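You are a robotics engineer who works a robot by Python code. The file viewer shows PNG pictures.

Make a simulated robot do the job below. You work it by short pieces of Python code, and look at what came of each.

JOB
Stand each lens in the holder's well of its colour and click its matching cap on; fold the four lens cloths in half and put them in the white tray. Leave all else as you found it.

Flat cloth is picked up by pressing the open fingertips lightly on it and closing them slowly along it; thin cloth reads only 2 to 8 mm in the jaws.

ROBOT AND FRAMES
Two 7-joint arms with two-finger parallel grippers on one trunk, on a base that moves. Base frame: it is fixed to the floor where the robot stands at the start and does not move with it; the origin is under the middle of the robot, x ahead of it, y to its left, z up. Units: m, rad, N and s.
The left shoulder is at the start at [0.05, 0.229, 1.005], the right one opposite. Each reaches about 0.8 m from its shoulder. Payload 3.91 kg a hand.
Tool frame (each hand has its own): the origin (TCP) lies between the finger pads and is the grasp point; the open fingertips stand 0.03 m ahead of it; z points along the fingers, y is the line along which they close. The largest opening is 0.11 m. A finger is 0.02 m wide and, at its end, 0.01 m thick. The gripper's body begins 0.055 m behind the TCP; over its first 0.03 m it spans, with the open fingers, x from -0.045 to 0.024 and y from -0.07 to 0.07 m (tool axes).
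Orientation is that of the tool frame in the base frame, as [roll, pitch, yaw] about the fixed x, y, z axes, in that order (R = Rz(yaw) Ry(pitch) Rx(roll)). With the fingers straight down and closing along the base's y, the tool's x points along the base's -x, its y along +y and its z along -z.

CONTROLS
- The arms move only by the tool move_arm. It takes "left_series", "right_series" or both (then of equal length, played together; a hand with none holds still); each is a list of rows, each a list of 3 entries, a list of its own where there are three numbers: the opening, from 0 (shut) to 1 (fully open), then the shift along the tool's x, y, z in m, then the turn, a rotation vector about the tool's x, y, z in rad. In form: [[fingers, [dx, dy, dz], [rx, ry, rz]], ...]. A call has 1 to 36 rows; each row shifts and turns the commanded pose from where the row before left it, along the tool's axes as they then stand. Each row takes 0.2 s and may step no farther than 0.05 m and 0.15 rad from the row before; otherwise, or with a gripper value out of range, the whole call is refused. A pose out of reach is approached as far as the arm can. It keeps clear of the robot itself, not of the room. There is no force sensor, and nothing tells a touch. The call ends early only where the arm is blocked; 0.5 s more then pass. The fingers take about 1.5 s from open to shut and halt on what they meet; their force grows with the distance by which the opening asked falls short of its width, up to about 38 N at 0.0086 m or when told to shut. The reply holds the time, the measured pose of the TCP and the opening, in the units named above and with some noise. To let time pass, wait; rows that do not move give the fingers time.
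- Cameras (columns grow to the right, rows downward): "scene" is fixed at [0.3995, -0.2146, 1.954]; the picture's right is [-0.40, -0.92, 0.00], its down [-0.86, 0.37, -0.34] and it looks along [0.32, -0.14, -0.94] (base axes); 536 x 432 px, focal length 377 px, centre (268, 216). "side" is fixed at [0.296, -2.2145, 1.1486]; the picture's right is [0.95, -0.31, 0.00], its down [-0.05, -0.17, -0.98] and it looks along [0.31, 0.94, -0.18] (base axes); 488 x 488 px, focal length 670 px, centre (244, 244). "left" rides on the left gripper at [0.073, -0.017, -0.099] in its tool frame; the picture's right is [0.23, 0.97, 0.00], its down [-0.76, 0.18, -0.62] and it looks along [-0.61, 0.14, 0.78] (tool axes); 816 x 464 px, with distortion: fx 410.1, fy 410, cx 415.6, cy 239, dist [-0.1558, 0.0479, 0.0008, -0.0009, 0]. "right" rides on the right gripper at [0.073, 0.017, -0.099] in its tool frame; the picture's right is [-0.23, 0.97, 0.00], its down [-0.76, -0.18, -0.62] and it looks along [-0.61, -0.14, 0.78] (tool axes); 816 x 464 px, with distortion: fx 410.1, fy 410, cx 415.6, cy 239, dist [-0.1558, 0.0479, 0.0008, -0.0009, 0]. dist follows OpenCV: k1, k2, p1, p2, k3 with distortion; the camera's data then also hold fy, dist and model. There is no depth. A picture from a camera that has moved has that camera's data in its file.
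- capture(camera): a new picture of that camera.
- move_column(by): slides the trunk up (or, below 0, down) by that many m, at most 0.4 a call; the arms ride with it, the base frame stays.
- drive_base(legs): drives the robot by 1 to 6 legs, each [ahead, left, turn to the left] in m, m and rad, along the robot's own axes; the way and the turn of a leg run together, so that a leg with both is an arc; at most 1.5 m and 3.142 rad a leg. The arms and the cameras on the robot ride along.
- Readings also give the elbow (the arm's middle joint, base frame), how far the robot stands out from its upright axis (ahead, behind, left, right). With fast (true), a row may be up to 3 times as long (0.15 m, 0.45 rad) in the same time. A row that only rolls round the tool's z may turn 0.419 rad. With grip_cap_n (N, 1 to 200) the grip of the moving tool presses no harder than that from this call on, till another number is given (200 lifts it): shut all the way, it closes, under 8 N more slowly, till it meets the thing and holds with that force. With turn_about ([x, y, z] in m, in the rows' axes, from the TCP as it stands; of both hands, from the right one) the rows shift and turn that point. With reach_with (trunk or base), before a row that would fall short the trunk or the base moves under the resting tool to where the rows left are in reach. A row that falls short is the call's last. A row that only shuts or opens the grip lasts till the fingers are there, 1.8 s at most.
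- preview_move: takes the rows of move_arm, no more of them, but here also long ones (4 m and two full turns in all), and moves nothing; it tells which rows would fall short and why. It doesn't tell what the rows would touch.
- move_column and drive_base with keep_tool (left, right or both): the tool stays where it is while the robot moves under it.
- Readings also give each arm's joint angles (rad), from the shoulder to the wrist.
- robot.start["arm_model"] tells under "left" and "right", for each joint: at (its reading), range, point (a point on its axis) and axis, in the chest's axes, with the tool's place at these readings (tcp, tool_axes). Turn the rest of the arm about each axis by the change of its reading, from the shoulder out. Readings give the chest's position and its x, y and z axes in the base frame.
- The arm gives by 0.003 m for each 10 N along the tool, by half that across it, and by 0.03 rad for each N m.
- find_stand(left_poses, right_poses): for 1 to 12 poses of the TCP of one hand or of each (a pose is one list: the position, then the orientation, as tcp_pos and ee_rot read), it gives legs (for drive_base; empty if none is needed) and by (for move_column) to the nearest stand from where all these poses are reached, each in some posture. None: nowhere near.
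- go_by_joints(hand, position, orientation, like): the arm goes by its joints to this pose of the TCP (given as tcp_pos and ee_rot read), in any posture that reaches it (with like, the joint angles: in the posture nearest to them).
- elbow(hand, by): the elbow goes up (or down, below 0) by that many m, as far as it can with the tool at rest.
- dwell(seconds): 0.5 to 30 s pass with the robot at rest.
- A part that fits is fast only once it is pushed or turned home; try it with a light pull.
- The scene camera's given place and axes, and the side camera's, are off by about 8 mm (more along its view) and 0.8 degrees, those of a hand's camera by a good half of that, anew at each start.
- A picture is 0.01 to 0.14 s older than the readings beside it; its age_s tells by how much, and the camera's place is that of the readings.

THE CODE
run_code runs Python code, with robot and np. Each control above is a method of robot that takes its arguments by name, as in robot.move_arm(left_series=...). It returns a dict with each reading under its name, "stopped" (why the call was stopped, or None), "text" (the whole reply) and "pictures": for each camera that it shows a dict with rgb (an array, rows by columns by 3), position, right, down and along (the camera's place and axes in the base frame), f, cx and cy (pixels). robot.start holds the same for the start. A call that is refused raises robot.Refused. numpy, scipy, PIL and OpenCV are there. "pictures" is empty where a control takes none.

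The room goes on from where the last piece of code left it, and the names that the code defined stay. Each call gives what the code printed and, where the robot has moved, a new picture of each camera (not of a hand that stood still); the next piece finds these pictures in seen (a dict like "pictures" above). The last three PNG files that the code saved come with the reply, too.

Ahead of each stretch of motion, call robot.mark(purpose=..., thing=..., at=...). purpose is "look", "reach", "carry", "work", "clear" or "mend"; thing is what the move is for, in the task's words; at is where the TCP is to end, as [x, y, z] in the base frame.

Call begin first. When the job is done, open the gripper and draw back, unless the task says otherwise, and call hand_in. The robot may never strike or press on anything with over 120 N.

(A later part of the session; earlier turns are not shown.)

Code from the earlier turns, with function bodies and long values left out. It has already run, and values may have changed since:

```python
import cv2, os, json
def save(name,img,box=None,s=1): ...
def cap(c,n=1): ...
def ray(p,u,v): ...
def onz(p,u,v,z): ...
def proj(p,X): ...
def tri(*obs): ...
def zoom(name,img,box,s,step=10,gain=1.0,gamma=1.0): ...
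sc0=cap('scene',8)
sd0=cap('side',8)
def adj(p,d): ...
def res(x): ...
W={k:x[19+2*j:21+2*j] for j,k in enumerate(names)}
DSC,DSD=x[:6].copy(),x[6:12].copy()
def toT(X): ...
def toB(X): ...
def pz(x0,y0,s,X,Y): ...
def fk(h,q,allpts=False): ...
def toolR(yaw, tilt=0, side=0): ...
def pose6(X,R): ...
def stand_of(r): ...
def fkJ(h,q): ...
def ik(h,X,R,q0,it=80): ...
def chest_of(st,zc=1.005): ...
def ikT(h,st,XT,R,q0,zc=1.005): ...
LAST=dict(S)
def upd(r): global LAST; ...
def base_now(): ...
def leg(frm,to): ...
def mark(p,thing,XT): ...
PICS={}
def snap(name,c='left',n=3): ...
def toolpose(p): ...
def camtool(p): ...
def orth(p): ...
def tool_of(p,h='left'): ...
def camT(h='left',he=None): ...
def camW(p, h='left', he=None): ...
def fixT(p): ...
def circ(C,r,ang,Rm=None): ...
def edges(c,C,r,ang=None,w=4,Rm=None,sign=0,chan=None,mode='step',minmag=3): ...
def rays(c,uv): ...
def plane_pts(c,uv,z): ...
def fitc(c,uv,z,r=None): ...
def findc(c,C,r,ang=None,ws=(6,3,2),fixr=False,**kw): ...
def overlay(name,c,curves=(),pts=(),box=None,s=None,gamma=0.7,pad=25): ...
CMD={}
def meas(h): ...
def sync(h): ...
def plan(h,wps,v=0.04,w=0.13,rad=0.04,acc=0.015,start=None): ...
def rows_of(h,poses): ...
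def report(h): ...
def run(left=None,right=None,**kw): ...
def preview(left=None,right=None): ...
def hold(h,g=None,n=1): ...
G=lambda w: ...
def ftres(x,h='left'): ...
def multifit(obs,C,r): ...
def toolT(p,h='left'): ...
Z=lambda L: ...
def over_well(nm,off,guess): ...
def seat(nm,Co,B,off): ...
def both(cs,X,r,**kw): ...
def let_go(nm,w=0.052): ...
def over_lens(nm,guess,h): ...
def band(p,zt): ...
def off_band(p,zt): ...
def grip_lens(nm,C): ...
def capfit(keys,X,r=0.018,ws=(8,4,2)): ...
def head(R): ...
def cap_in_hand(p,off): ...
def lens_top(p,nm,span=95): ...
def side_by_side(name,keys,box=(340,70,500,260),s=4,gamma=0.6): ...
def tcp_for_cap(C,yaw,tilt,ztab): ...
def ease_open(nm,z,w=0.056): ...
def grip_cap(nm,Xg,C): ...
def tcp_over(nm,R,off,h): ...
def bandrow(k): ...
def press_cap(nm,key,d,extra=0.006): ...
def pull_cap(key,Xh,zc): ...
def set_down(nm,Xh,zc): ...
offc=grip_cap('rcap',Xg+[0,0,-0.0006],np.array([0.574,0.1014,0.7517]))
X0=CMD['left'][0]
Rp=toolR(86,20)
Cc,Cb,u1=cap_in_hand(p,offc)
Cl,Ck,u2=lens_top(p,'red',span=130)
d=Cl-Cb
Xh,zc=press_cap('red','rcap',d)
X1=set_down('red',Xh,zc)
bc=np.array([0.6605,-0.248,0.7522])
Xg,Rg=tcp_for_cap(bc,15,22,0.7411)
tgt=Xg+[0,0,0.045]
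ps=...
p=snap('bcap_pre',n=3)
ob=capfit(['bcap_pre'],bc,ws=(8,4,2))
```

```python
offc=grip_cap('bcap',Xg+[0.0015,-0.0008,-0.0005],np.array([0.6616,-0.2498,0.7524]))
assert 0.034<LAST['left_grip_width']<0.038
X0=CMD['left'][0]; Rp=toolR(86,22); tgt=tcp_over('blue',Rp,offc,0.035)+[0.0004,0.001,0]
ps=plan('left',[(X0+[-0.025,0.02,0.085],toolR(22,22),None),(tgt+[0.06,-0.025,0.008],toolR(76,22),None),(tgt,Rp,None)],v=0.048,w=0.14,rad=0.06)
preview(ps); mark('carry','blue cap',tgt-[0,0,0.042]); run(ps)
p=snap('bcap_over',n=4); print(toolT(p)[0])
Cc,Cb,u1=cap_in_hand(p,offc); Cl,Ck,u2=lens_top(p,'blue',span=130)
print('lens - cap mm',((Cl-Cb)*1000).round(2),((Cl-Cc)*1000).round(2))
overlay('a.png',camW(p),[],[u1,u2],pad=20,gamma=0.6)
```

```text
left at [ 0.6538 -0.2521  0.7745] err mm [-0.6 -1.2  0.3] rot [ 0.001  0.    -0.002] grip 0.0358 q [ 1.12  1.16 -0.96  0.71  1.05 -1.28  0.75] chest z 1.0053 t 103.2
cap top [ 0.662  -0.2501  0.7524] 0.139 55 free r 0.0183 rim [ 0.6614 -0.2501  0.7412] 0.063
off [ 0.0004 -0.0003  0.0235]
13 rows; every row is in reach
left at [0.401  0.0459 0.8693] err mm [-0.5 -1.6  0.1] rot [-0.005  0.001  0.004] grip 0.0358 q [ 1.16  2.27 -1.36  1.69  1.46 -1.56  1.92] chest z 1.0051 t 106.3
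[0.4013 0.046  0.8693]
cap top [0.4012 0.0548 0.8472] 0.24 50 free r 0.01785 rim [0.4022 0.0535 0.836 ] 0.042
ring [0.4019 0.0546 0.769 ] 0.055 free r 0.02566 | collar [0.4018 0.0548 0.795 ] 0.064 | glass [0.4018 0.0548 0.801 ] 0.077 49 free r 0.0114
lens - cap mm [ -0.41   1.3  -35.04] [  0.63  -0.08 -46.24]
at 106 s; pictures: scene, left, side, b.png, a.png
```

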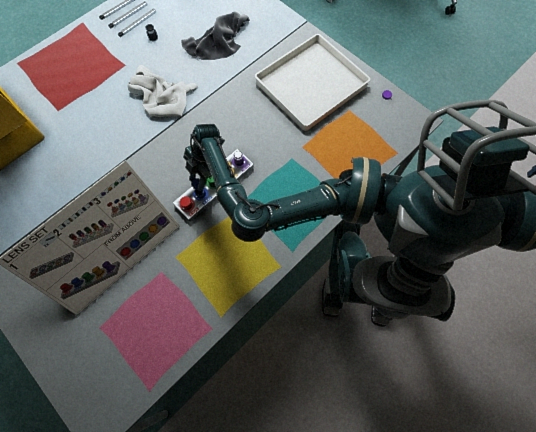

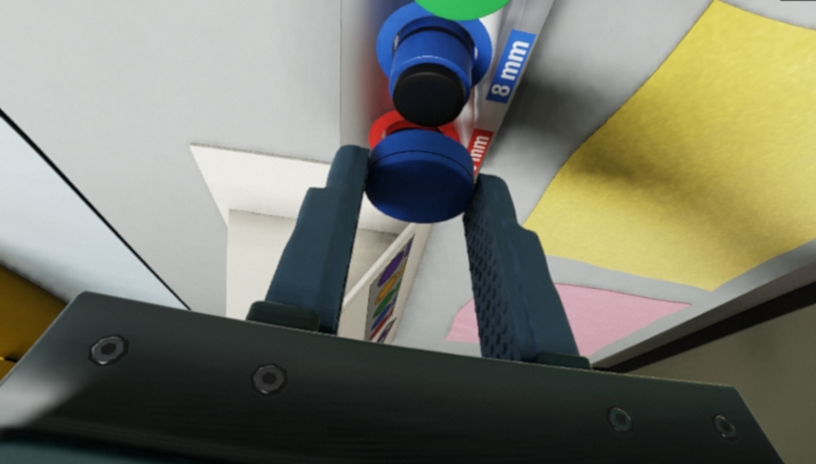

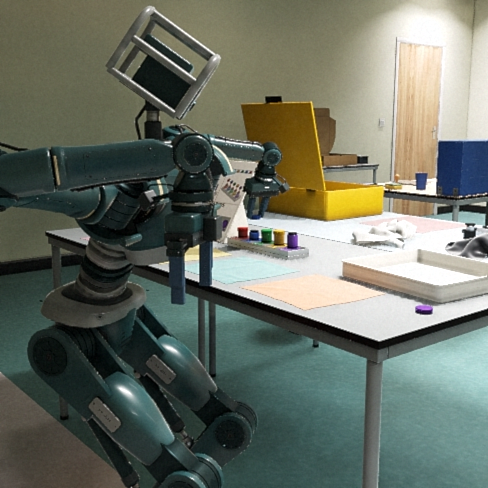

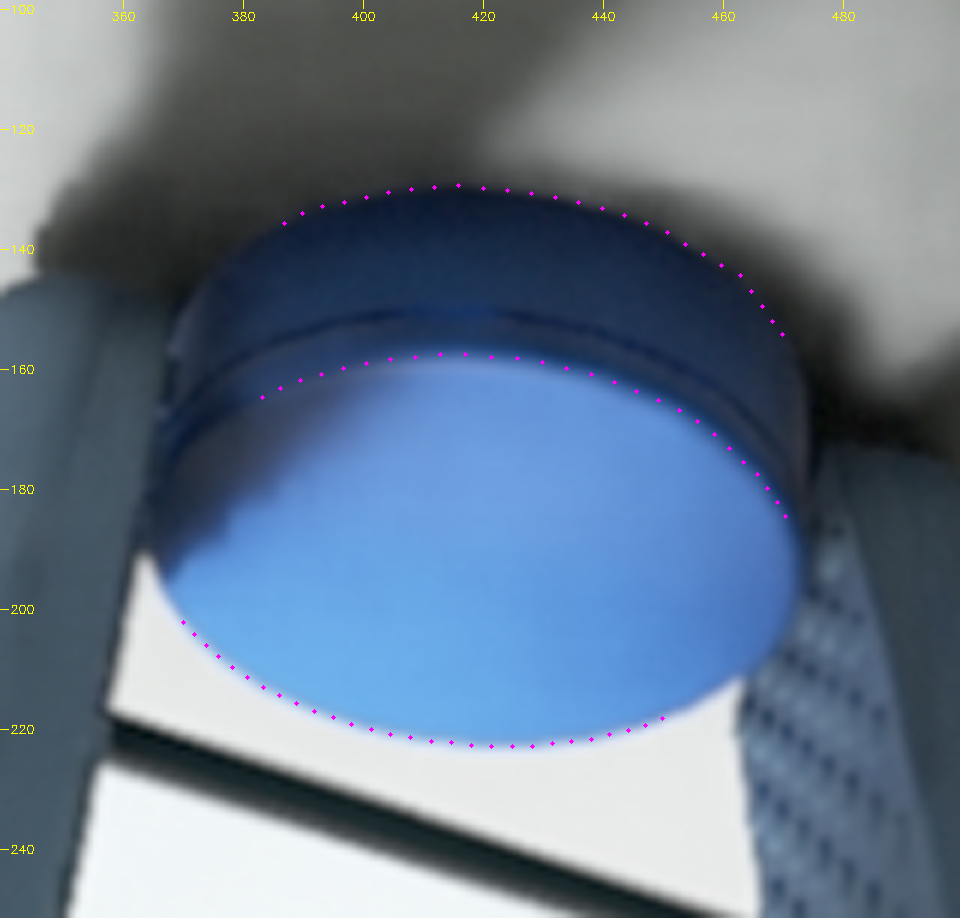

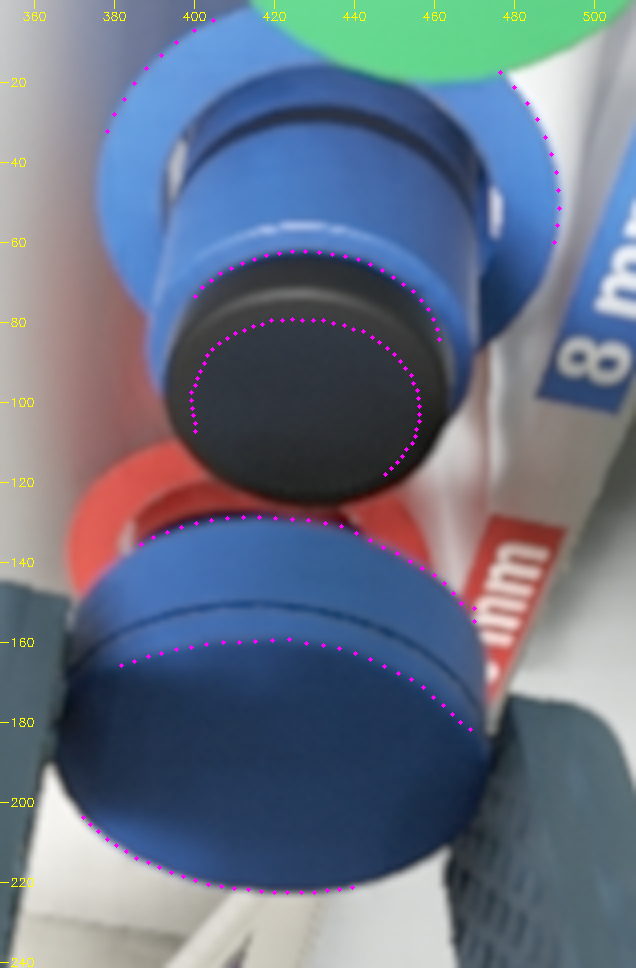

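```python
d=Cl-Cb; d[:2]=[0.0002,0.0007]
Xh,zc=press_cap('blue','bcap',d)
if abs(zc-Xh[2])<0.002: pull_cap('bcap',Xh,zc)
```

```text
left at [0.401  0.0463 0.8262] err mm [-0.7 -1.8  5.3] rot [-0.002 -0.     0.004] grip 0.0358 q [ 1.18  2.24 -1.49  1.7   1.42 -1.45  1.97] chest z 1.0051 t 108.3
stopped above expected home by mm -1.0
left at [0.4011 0.0472 0.8314] err mm [-0.6 -0.9 -0. ] rot [-0.005  0.001  0.002] grip 0.0358 q [ 1.17  2.25 -1.48  1.7   1.43 -1.46  1.96] chest z 1.005 t 109.2
at 109 s; pictures: scene, left, side, a.png
```

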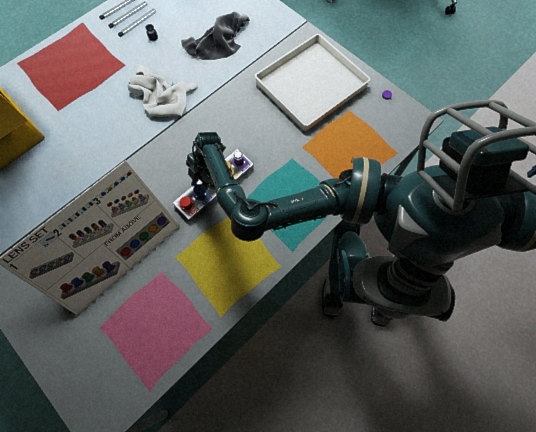

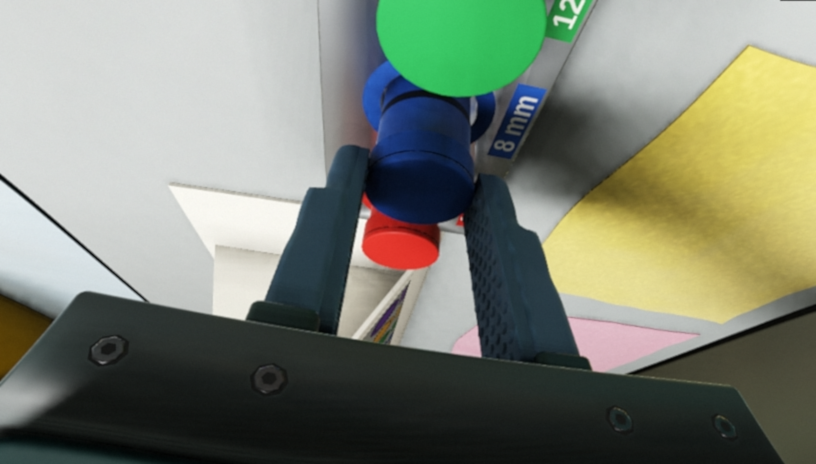

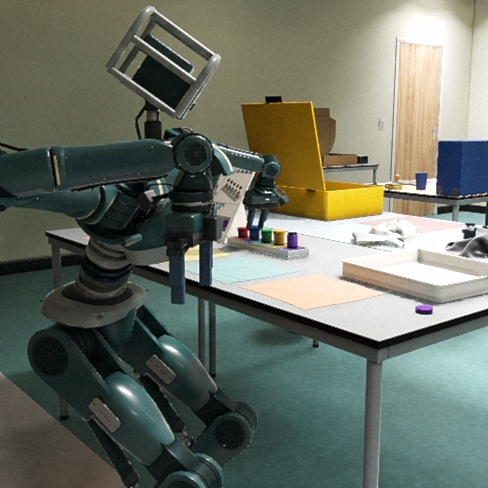

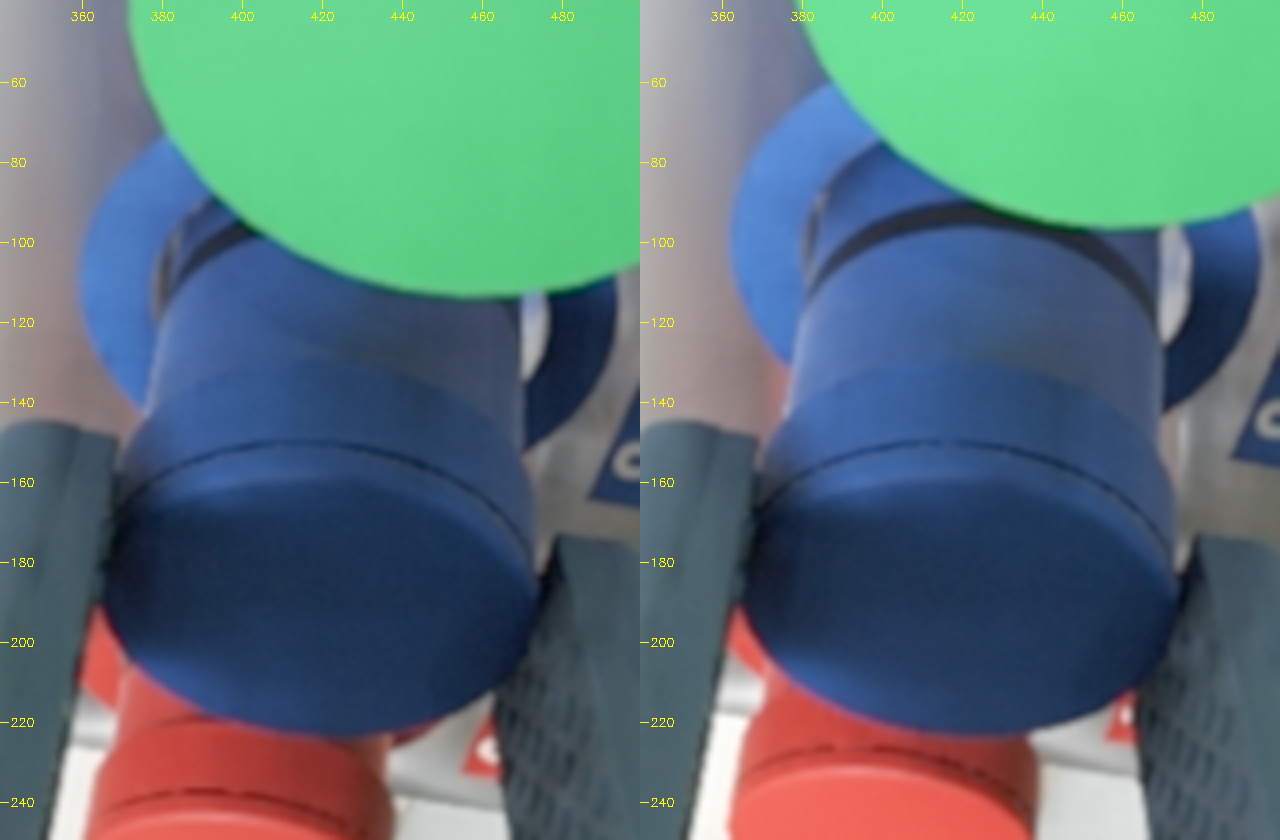

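```python
X1=set_down('blue',Xh,zc)
pc=np.array([0.2230,-0.7368,0.7545]); Xg,Rg=tcp_for_cap(pc,-40,0,0.7433); tgt=Xg+[0,0,0.045]
ps=plan('left',[(X1+[0,-0.008,0.062],None,None),([0.39,-0.2,0.895],toolR(50,10),G(0.06)),([0.33,-0.48,0.885],toolR(0,0),None),(tgt+[0.012,0.04,0.04],toolR(-36),None),(tgt,Rg,None)],v=0.048,w=0.14,rad=0.05)
preview(ps); mark('reach','purple cap',Xg); run(ps)
p=snap('pcap_pre',n=3); print(toolT(p)[0])
ob=capfit(['green_pre','pcap_pre'],pc,ws=(4,2))
overlay('a.png',ob[-1][0],[],[ob[-1][1]],pad=30)
```

```text
left at [0.4014 0.047  0.8265] err mm [-0.3 -1.1  1.6] rot [-0.002  0.001  0.002] grip 0.0358 q [ 1.18  2.24 -1.49  1.7   1.43 -1.45  1.97] chest z 1.0052 t 109.9
left at [0.4012 0.0469 0.8261] err mm [-0.5 -1.3  0.2] rot [-0.004  0.001  0.002] grip 0.0558 q [ 1.18  2.24 -1.49  1.7   1.43 -1.45  1.97] chest z 1.0051 t 110.7
22 rows; every row is in reach
left at [ 0.2227 -0.7379  0.8205] err mm [-0.3 -1.1  0.2] rot [-0.001 -0.004  0.001] grip 0.0598 q [ 1.48  0.19 -1.33  0.86  1.36 -1.68  0.91] chest z 1.0058 t 115.6
[ 0.2225 -0.7379  0.8205]
   green_pre [ 0.2225 -0.7367  0.7545] 0.01831 0.042 71
   pcap_pre [ 0.2221 -0.7369  0.7545] 0.01828 0.053 72
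  joint (array([ 0.2218, -0.7366,  0.7555,  0.0182]), 0.11068882883229908)
at 116 s; pictures: scene, left, side, a.png
```

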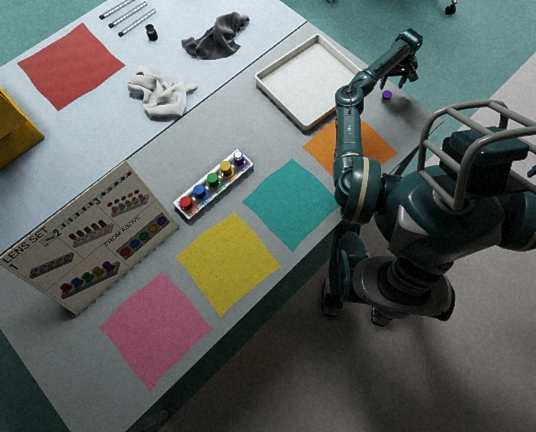

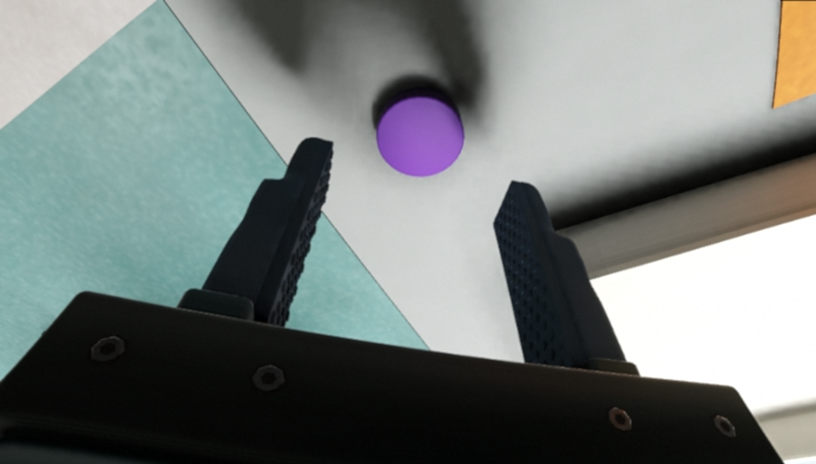

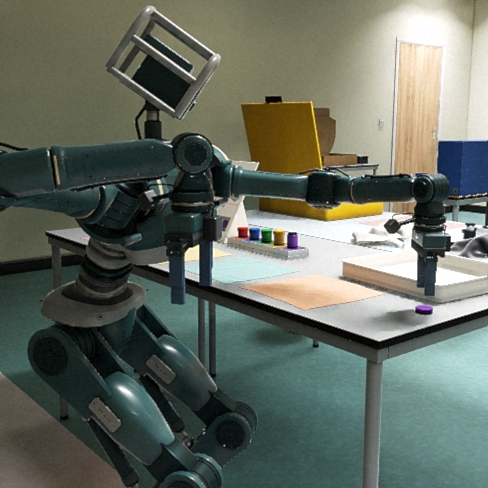

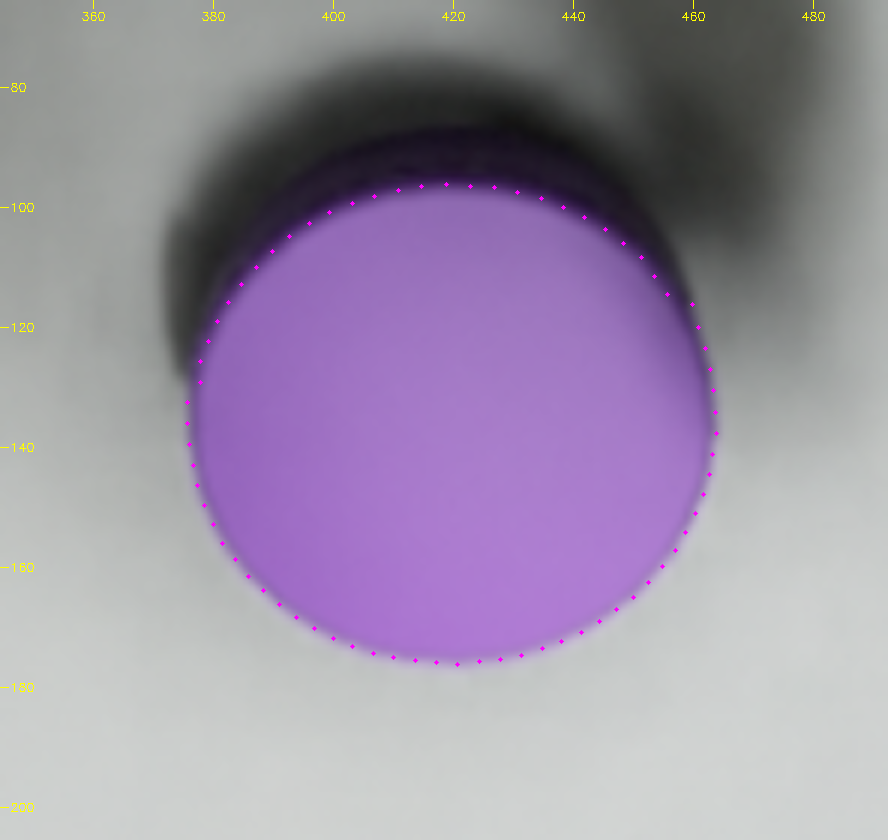

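```python
offc=grip_cap('pcap',Xg+[-0.0005,0.001,0.0003],np.array([0.222,-0.7368,0.7549]))
assert 0.034<LAST['left_grip_width']<0.038
X0=CMD['left'][0]; Rp=toolR(80,0); tgt=tcp_over('purple',Rp,offc,0.05)+[0.0002,0.0008,0]
ps=plan('left',[(X0+[0.005,0.015,0.095],toolR(-34),None),([0.34,-0.46,0.895],toolR(15),None),(tgt,Rp,None)],v=0.048,w=0.14,rad=0.08)
preview(ps); mark('carry','purple cap',tgt-[0,0,0.057]); run(ps)
p=snap('pcap_over',n=4); print(toolT(p)[0])
Cc,Cb,u1=cap_in_hand(p,offc); Cl,Ck,u2=lens_top(p,'purple',span=95)
print('lens - cap mm',((Cl-Cb)*1000).round(2),((Cl-Cc)*1000).round(2))
overlay('a.png',camW(p),[],[u1,u2],pad=20,gamma=0.6)
```

```text
left at [ 0.222  -0.7363  0.7752] err mm [-0.5 -0.5 -0.4] rot [-0.    -0.003  0.001] grip 0.036 q [ 1.4   0.19 -1.34  0.86  1.32 -1.61  0.91] chest z 1.0058 t 117.4
cap top [ 0.2223 -0.7364  0.7549] 0.102 53 free r 0.01812 rim [ 0.2218 -0.7362  0.7437] 0.099
off [-0.0004 -0.0001  0.0205]
19 rows; every row is in reach
left at [ 0.4007 -0.1253  0.8985] err mm [-0.2 -1.  -0.2] rot [ 0.005  0.001 -0.   ] grip 0.036 q [ 1.41  2.05 -1.22  1.79  1.69 -1.76  2.12] chest z 1.0029 t 121.7
[ 0.4008 -0.1252  0.8982]
cap top [ 0.4008 -0.1251  0.8777] 0.05 55 free r 0.0182 rim [ 0.4011 -0.1255  0.8665] 0.069
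ring [ 0.4008 -0.1243  0.769 ] 0.038 free r 0.02597 | collar [ 0.4017 -0.124   0.811 ] 0.104 | glass [ 0.4015 -0.1242  0.817 ] 0.027 39 free r 0.01149
lens - cap mm [  0.43   1.37 -49.52] [  0.74   0.95 -60.72]
at 122 s; pictures: scene, left, side, b.png, a.png
```

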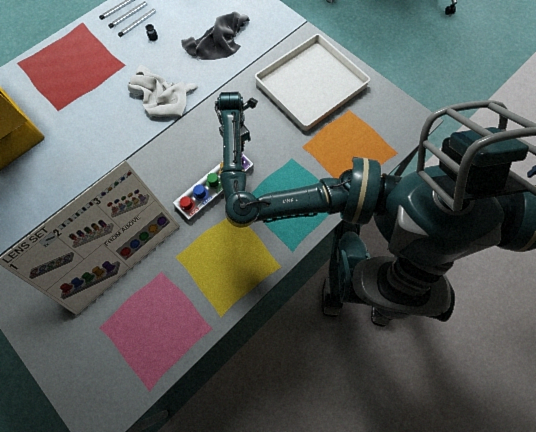

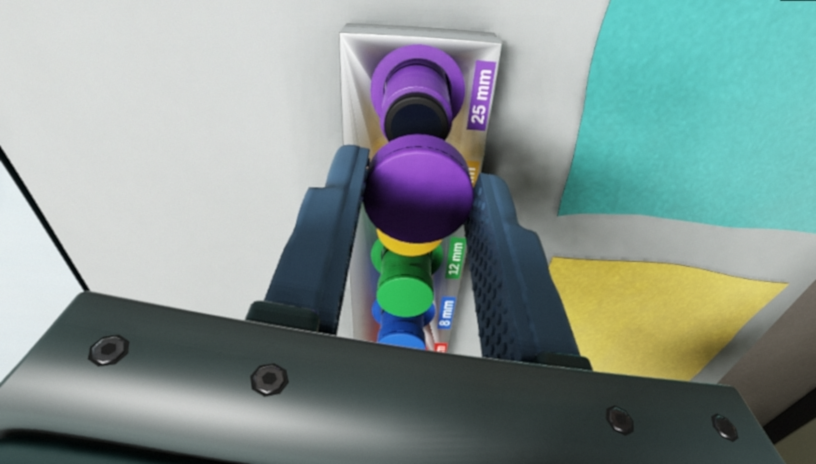

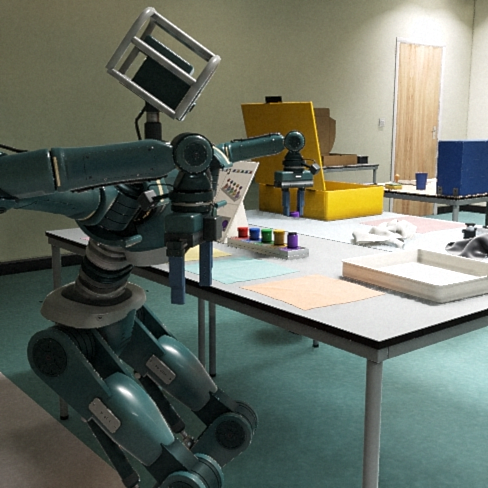

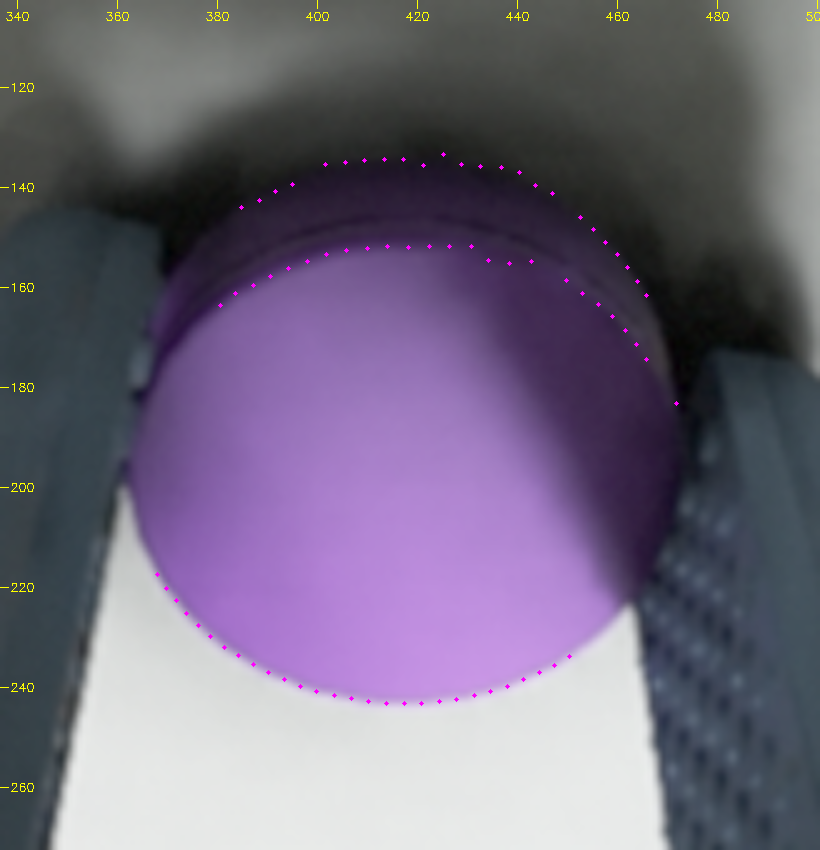

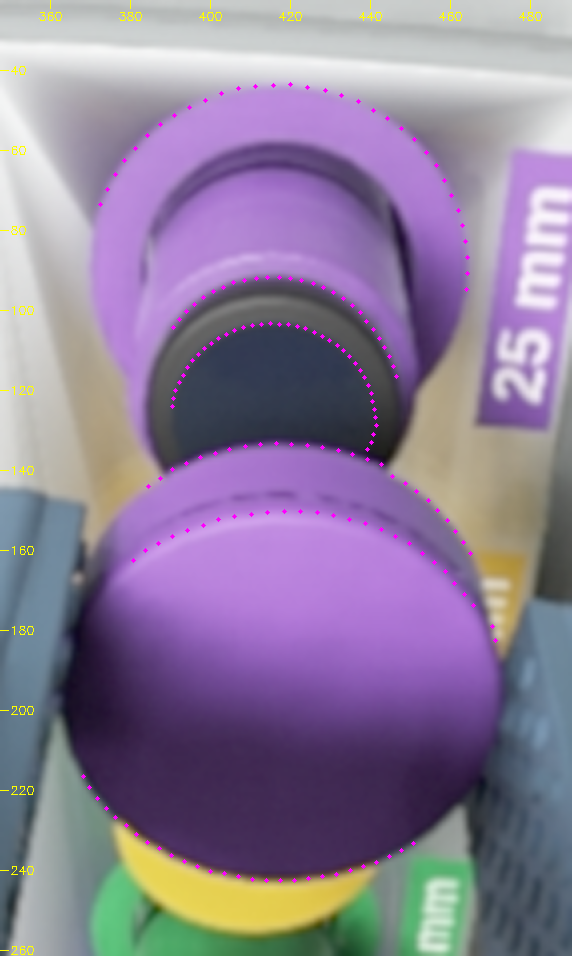

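```python
d=Cl-Cb; d[:2]=[0.0006,0.0009]; d[2]+=0.0005
Xh,zc=press_cap('purple','pcap',d)
if abs(zc-Xh[2])<0.002: pull_cap('pcap',Xh,zc)
```

```text
left at [ 0.4011 -0.1251  0.8425] err mm [-0.3 -1.8  6.6] rot [ 0.005 -0.005  0.002] grip 0.036 q [ 1.43  2.06 -1.42  1.82  1.64 -1.58  2.12] chest z 1.0053 t 123.8
stopped above expected home by mm 0.4
left at [ 0.401  -0.1251  0.8471] err mm [-0.5 -1.7 -0.7] rot [0.005 0.001 0.001] grip 0.036 q [ 1.42  2.06 -1.4   1.82  1.65 -1.6   2.12] chest z 1.005 t 124.6
at 125 s; pictures: scene, left, side, a.png
```

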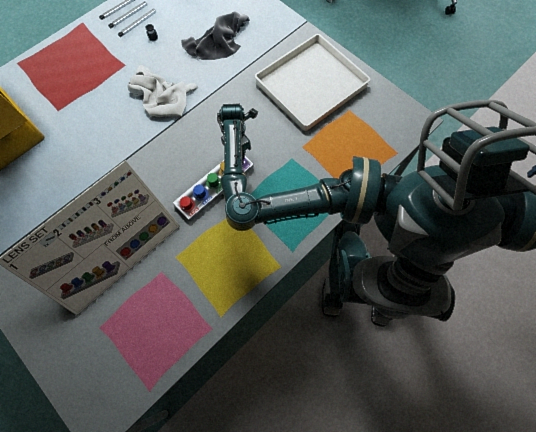

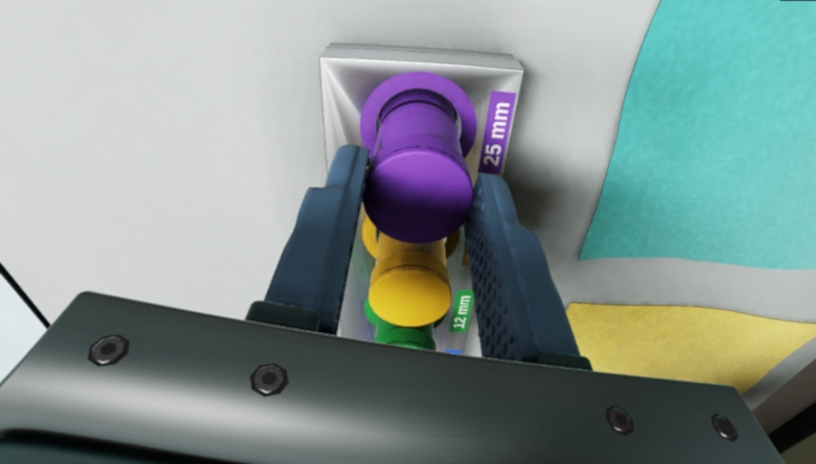

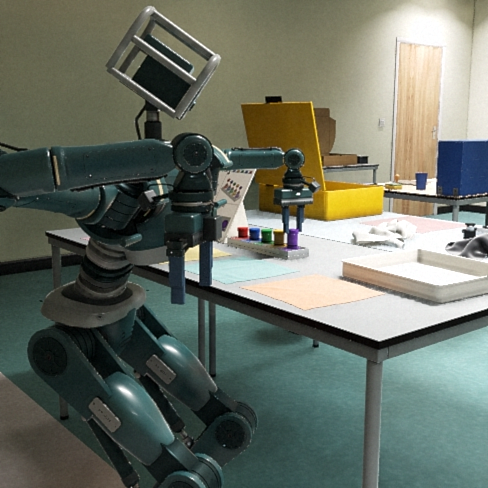

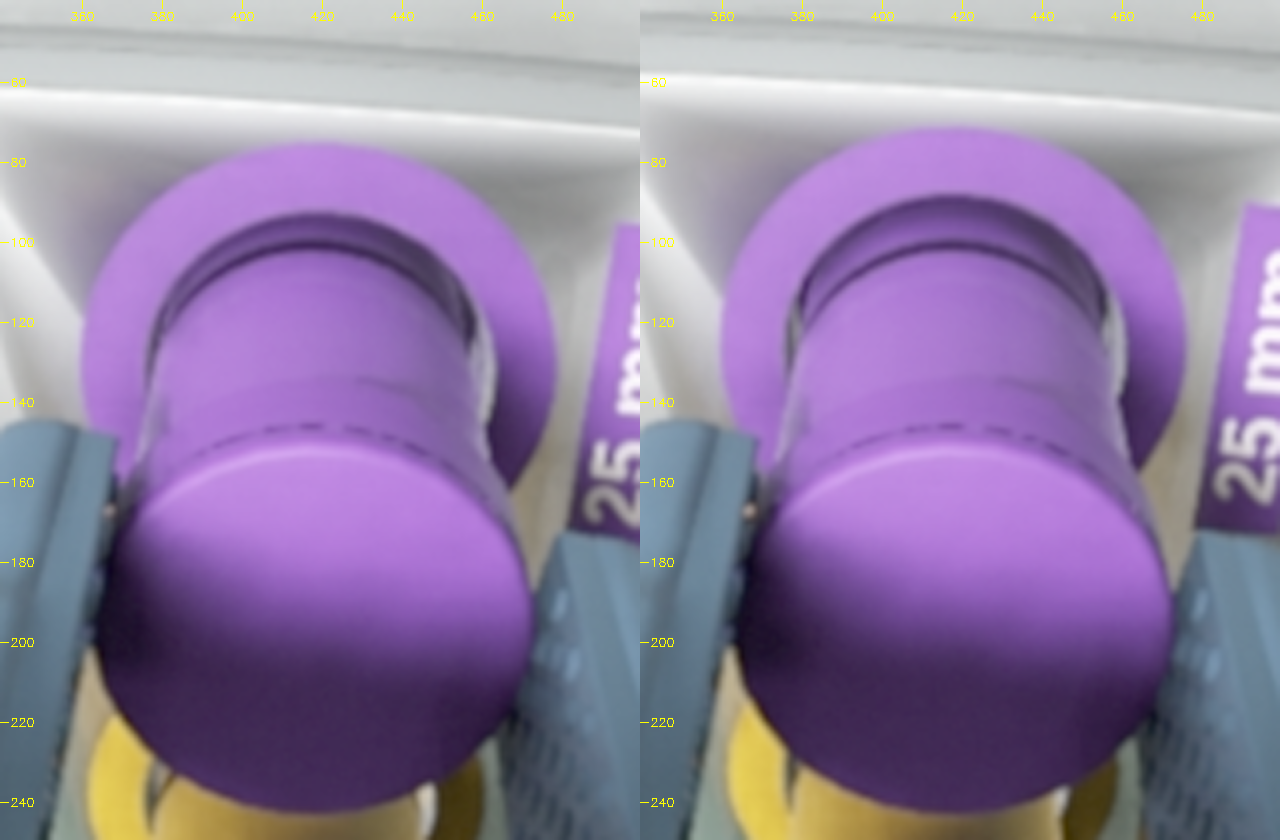

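```python
X1=set_down('purple',Xh,zc)
sc1=cap('scene',6); sd1=cap('side',6)
SC=fixT(adj(sc0,DSC)); SD=fixT(adj(sd0,DSD))
print('leg foot',plane_pts(SC,[pz(240,20,6,845,1078)],0.01))
print('body bar',plane_pts(camT('left'),[(80,292),(735,388)],-0.055))
zoom('a.png',sc1['rgb'],(300,180,470,340),6,gamma=0.55)
zoom('b.png',sd1['rgb'],(0,230,400,488),3,gamma=0.7,step=20)
c=camW(PICS['L2']); zoom('c.png',c['rgb'],(300,70,800,400),3,step=20,gamma=1.8)
```

```text
left at [ 0.4012 -0.1248  0.8427] err mm [-0.3 -1.5  1.4] rot [ 0.005 -0.     0.001] grip 0.036 q [ 1.42  2.06 -1.41  1.82  1.64 -1.58  2.12] chest z 1.0052 t 125.1
left at [ 0.4011 -0.1247  0.8423] err mm [-0.4 -1.4  0. ] rot [-0.001  0.006  0.001] grip 0.056 q [ 1.42  2.06 -1.41  1.82  1.65 -1.58  2.11] chest z 1.0051 t 125.9
leg foot [[ 0.0174 -0.7627  0.01  ]]
body bar [[ 0.0214 -0.057  -0.055 ]
 [ 0.0213  0.0585 -0.055 ]]
at 126 s; pictures: scene, left, side, a.png, b.png, c.png
```

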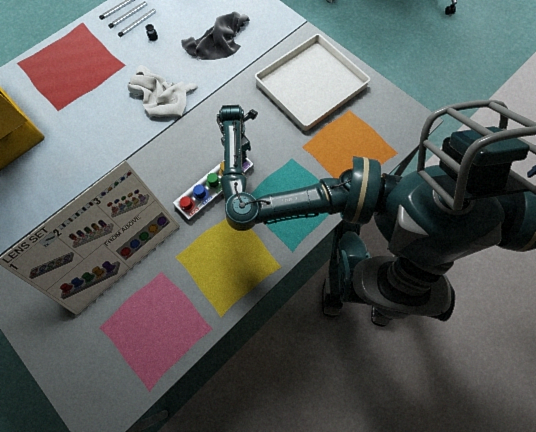

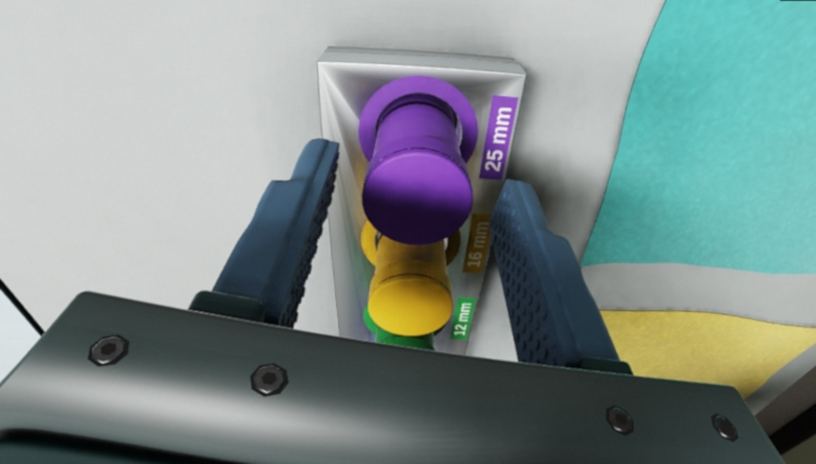

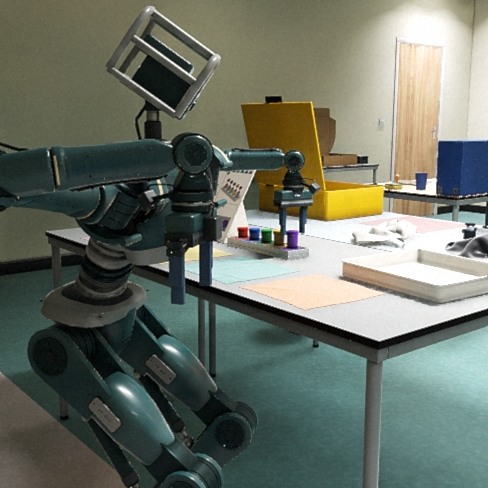

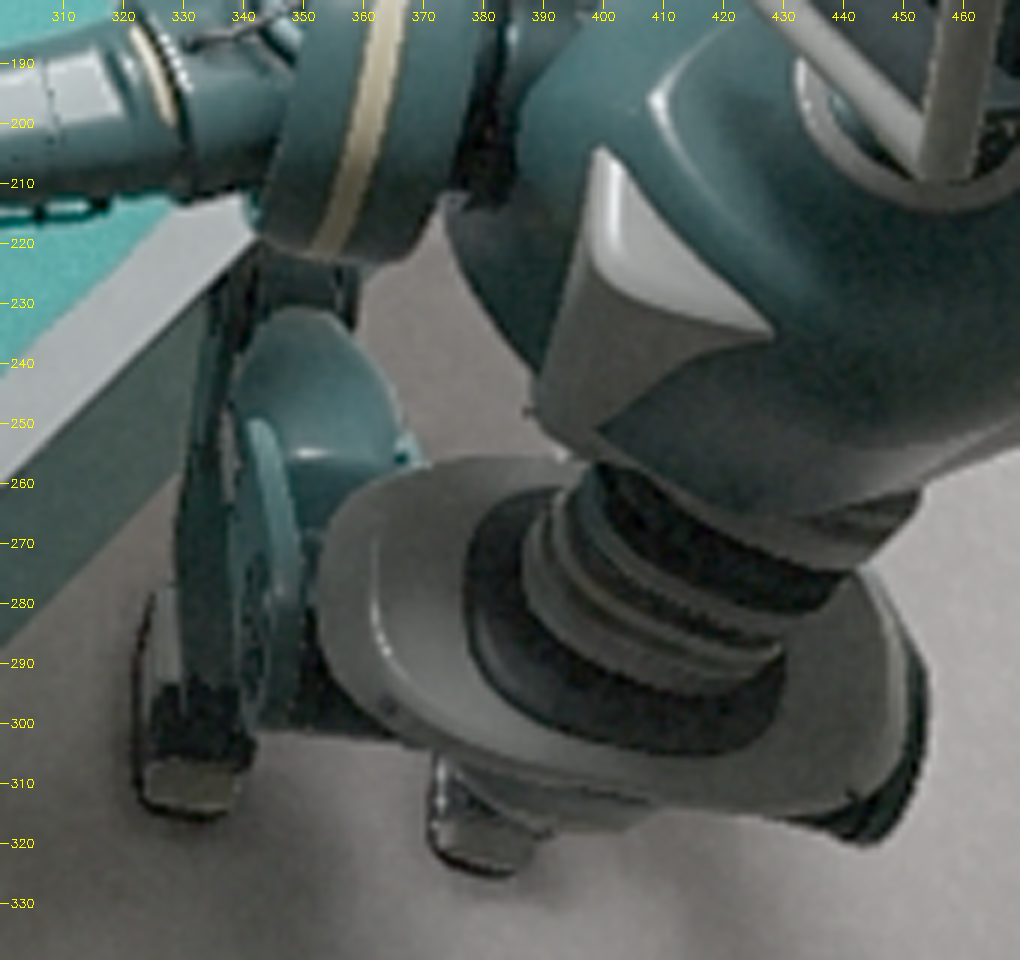

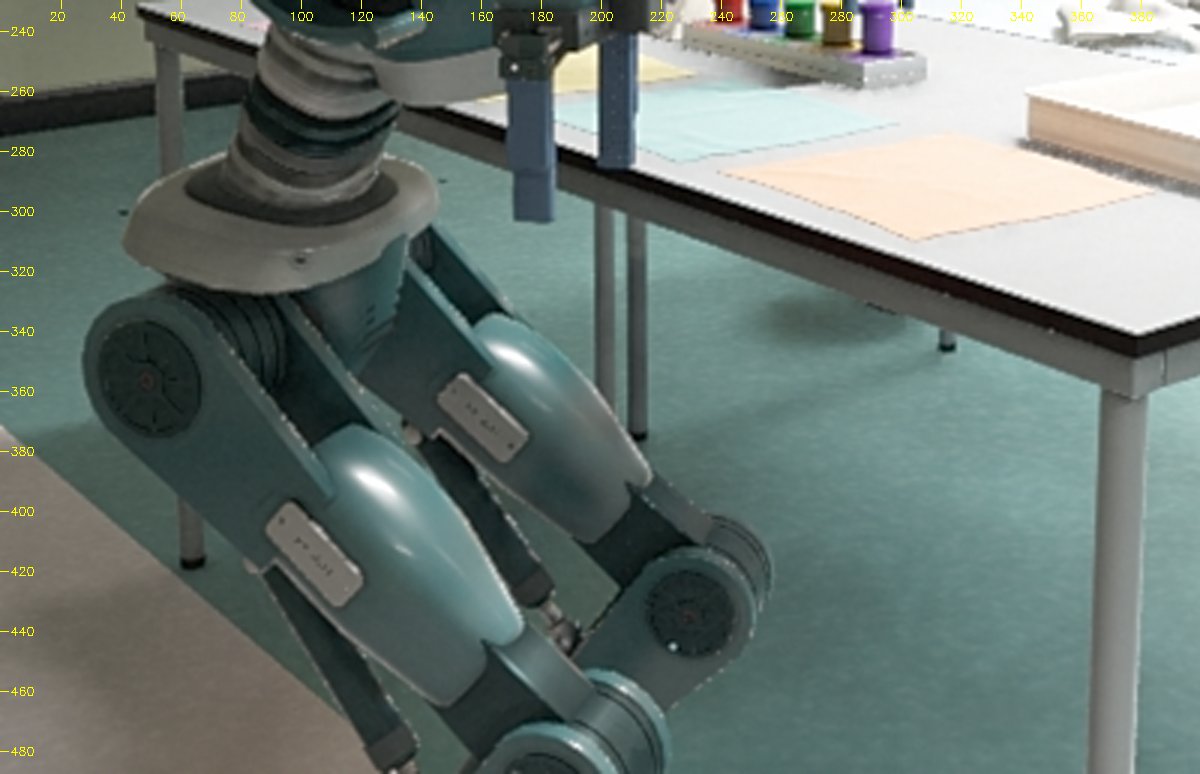

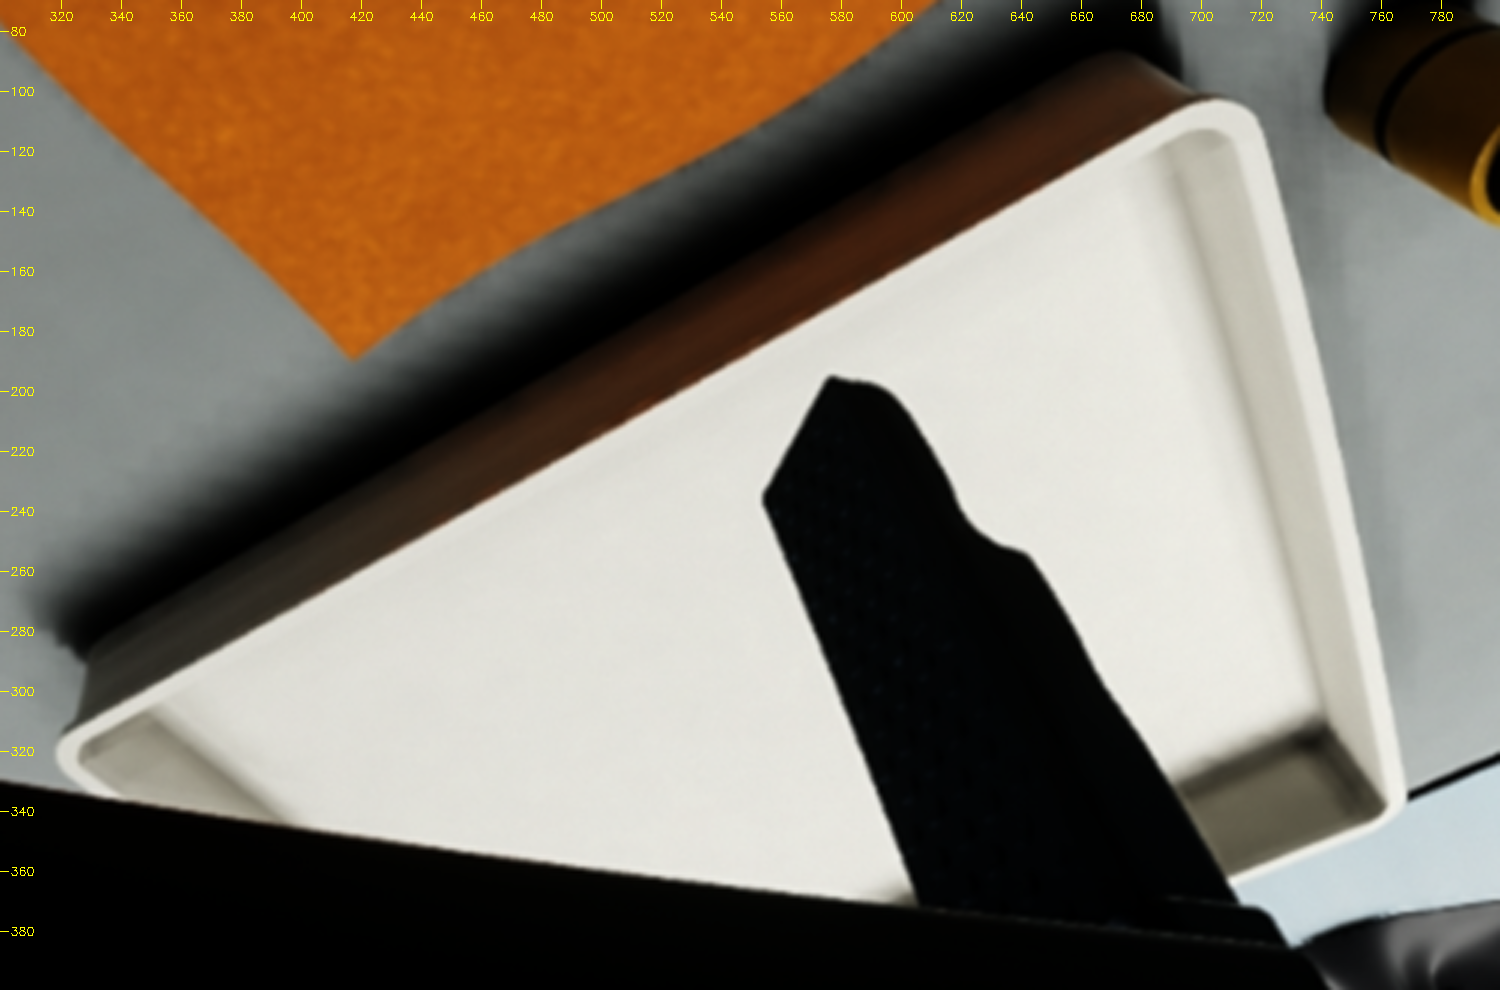

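```python
c=camW(PICS['L2']); Zc=lambda L:np.array([pz(300,70,3,*q) for q in L])
print('near outer',plane_pts(c,Zc([(100,715),(600,425),(1150,118)]),0.787))
print('left inner',plane_pts(c,Zc([(1245,190),(1320,500),(1380,770)]),0.787))
print('left outer',plane_pts(c,Zc([(1272,170),(1405,780)]),0.787))
print('far inner',plane_pts(c,Zc([(1232,877),(1360,824)]),0.787))
print('right inner',plane_pts(c,Zc([(90,772),(130,800)]),0.787))
for zf in(0.745,0.747,0.749): print('floor left',plane_pts(c,Zc([(1180,200),(1315,700)]),zf)[:,:2].ravel(),'far',plane_pts(c,Zc([(1180,790),(1300,735)]),zf)[:,:2].ravel())
DH=np.array([0.003,-0.005,0])
def scT(uv,z=0.7465): return plane_pts(SC,uv,z)+DH
print('tray by scene',scT([pz(240,20,6,*q) for q in[(393,636),(781,354),(466,86),(93,335)]],0.790))
def outline(img,seed,tol=14):
    lab=cv2.cvtColor(np.clip(img,0,255).astype(np.uint8),cv2.COLOR_RGB2LAB).astype(np.float32)
    big=cv2.resize(lab,None,fx=4,fy=4,interpolation=cv2.INTER_CUBIC); ab=big[...,1:]-128
    s=ab[seed[1]*4-8:seed[1]*4+8,seed[0]*4-8:seed[0]*4+8].mean((0,1)); t=ab@s/(s@s); o=np.abs(ab[...,0]*s[1]-ab[...,1]*s[0])/np.linalg.norm(s)
    m=((t>0.47)&(o<tol)).astype(np.uint8); n,l=cv2.connectedComponents(m); m=(l==l[seed[1]*4,seed[0]*4]).astype(np.uint8)
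    ct=max(cv2.findContours(m,cv2.RETR_EXTERNAL,cv2.CHAIN_APPROX_NONE)[0],key=len)[:,0]; return (ct+.5)/4-.5
CL={}
for nm,seed,k in[('orange',(350,150),'or'),('teal',(292,205),'te'),('yellow',(228,265),'ye'),('pink',(155,330),'pk')]:
    Pn=scT(outline(sc0['rgb'],seed))[:,:2]; cor={q:toT(np.r_[W[k+q],0])[:2]+DH[:2] for q in('NL','NR','FL','FR')}
    mL=(cor['NL']+cor['FL'])/2; mR=(cor['NR']+cor['FR'])/2; u=(mL-mR)/np.linalg.norm(mL-mR); n=np.array([u[1],-u[0]]); ctr=(mL+mR)/2
    s=(Pn-ctr)@u; t=(Pn-ctr)@n
    prof=[(round(b,3),round(t[np.abs(s-b)<0.003].min(),4),round(t[np.abs(s-b)<0.003].max(),4)) for b in(-0.1,-0.05,0,0.05,0.1)]
    CL[nm]=dict(P=Pn,ctr=ctr,u=u,n=n,cor=cor,sL=s[np.abs(t)<0.005].max(),sR=s[np.abs(t)<0.005].min(),prof=prof)
    print(nm,ctr,'angle',np.degrees(np.arctan2(n[1],n[0])).round(1),'side edges',CL[nm]['sL'].round(4),CL[nm]['sR'].round(4),[tuple(float(v) for v in q) for q in prof])
```

```text
near outer [[ 0.3017 -0.6955  0.787 ]
 [ 0.3118 -0.5351  0.787 ]
 [ 0.3236 -0.4054  0.787 ]]
left inner [[ 0.3531 -0.394   0.787 ]
 [ 0.4571 -0.4032  0.787 ]
 [ 0.5984 -0.4141  0.787 ]]
left outer [[ 0.3524 -0.3876  0.787 ]
 [ 0.6113 -0.4082  0.787 ]]
far inner [[ 0.6253 -0.4712  0.787 ]
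 [ 0.6271 -0.4261  0.787 ]]
right inner [[ 0.3163 -0.7172  0.787 ]
 [ 0.3329 -0.7182  0.787 ]]
floor left [ 0.3811 -0.3948  0.6141 -0.4152] far [ 0.6303 -0.4714  0.6315 -0.4247]
floor left [ 0.3795 -0.3954  0.6107 -0.4156] far [ 0.6268 -0.4714  0.6279 -0.425 ]
floor left [ 0.3778 -0.396   0.6073 -0.416 ] far [ 0.6233 -0.4714  0.6244 -0.4253]
tray by scene [[ 0.3317 -0.388   0.79  ]
 [ 0.3053 -0.7153  0.79  ]
 [ 0.5972 -0.7343  0.79  ]
 [ 0.6219 -0.4135  0.79  ]]
orange [ 0.1639 -0.4525] angle -2.7 side edges 0.1211 -0.1298 [(-0.1, -0.1222, 0.1239), (-0.05, -0.1178, 0.1283), (0.0, -0.1181, 0.1337), (0.05, -0.1162, 0.1296), (0.1, -0.1196, 0.1261)]
teal [ 0.1644 -0.1531] angle 0.3 side edges 0.1222 -0.1321 [(-0.1, -0.1241, 0.1246), (-0.05, -0.1194, 0.1289), (0.0, -0.1201, 0.1337), (0.05, -0.1184, 0.1295), (0.1, -0.1221, 0.1269)]
yellow [0.1644 0.1465] angle -3.9 side edges 0.1224 -0.1314 [(-0.1, -0.1231, 0.1245), (-0.05, -0.1191, 0.1287), (0.0, -0.1194, 0.133), (0.05, -0.1177, 0.1289), (0.1, -0.1215, 0.1261)]
pink [0.1636 0.4457] angle 1.0 side edges 0.1229 -0.1307 [(-0.1, -0.1227, 0.1253), (-0.05, -0.118, 0.1295), (0.0, -0.1181, 0.1335), (0.05, -0.1173, 0.1294), (0.1, -0.1206, 0.1265)]
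at 126 s; pictures: none, as the robot has not moved
```

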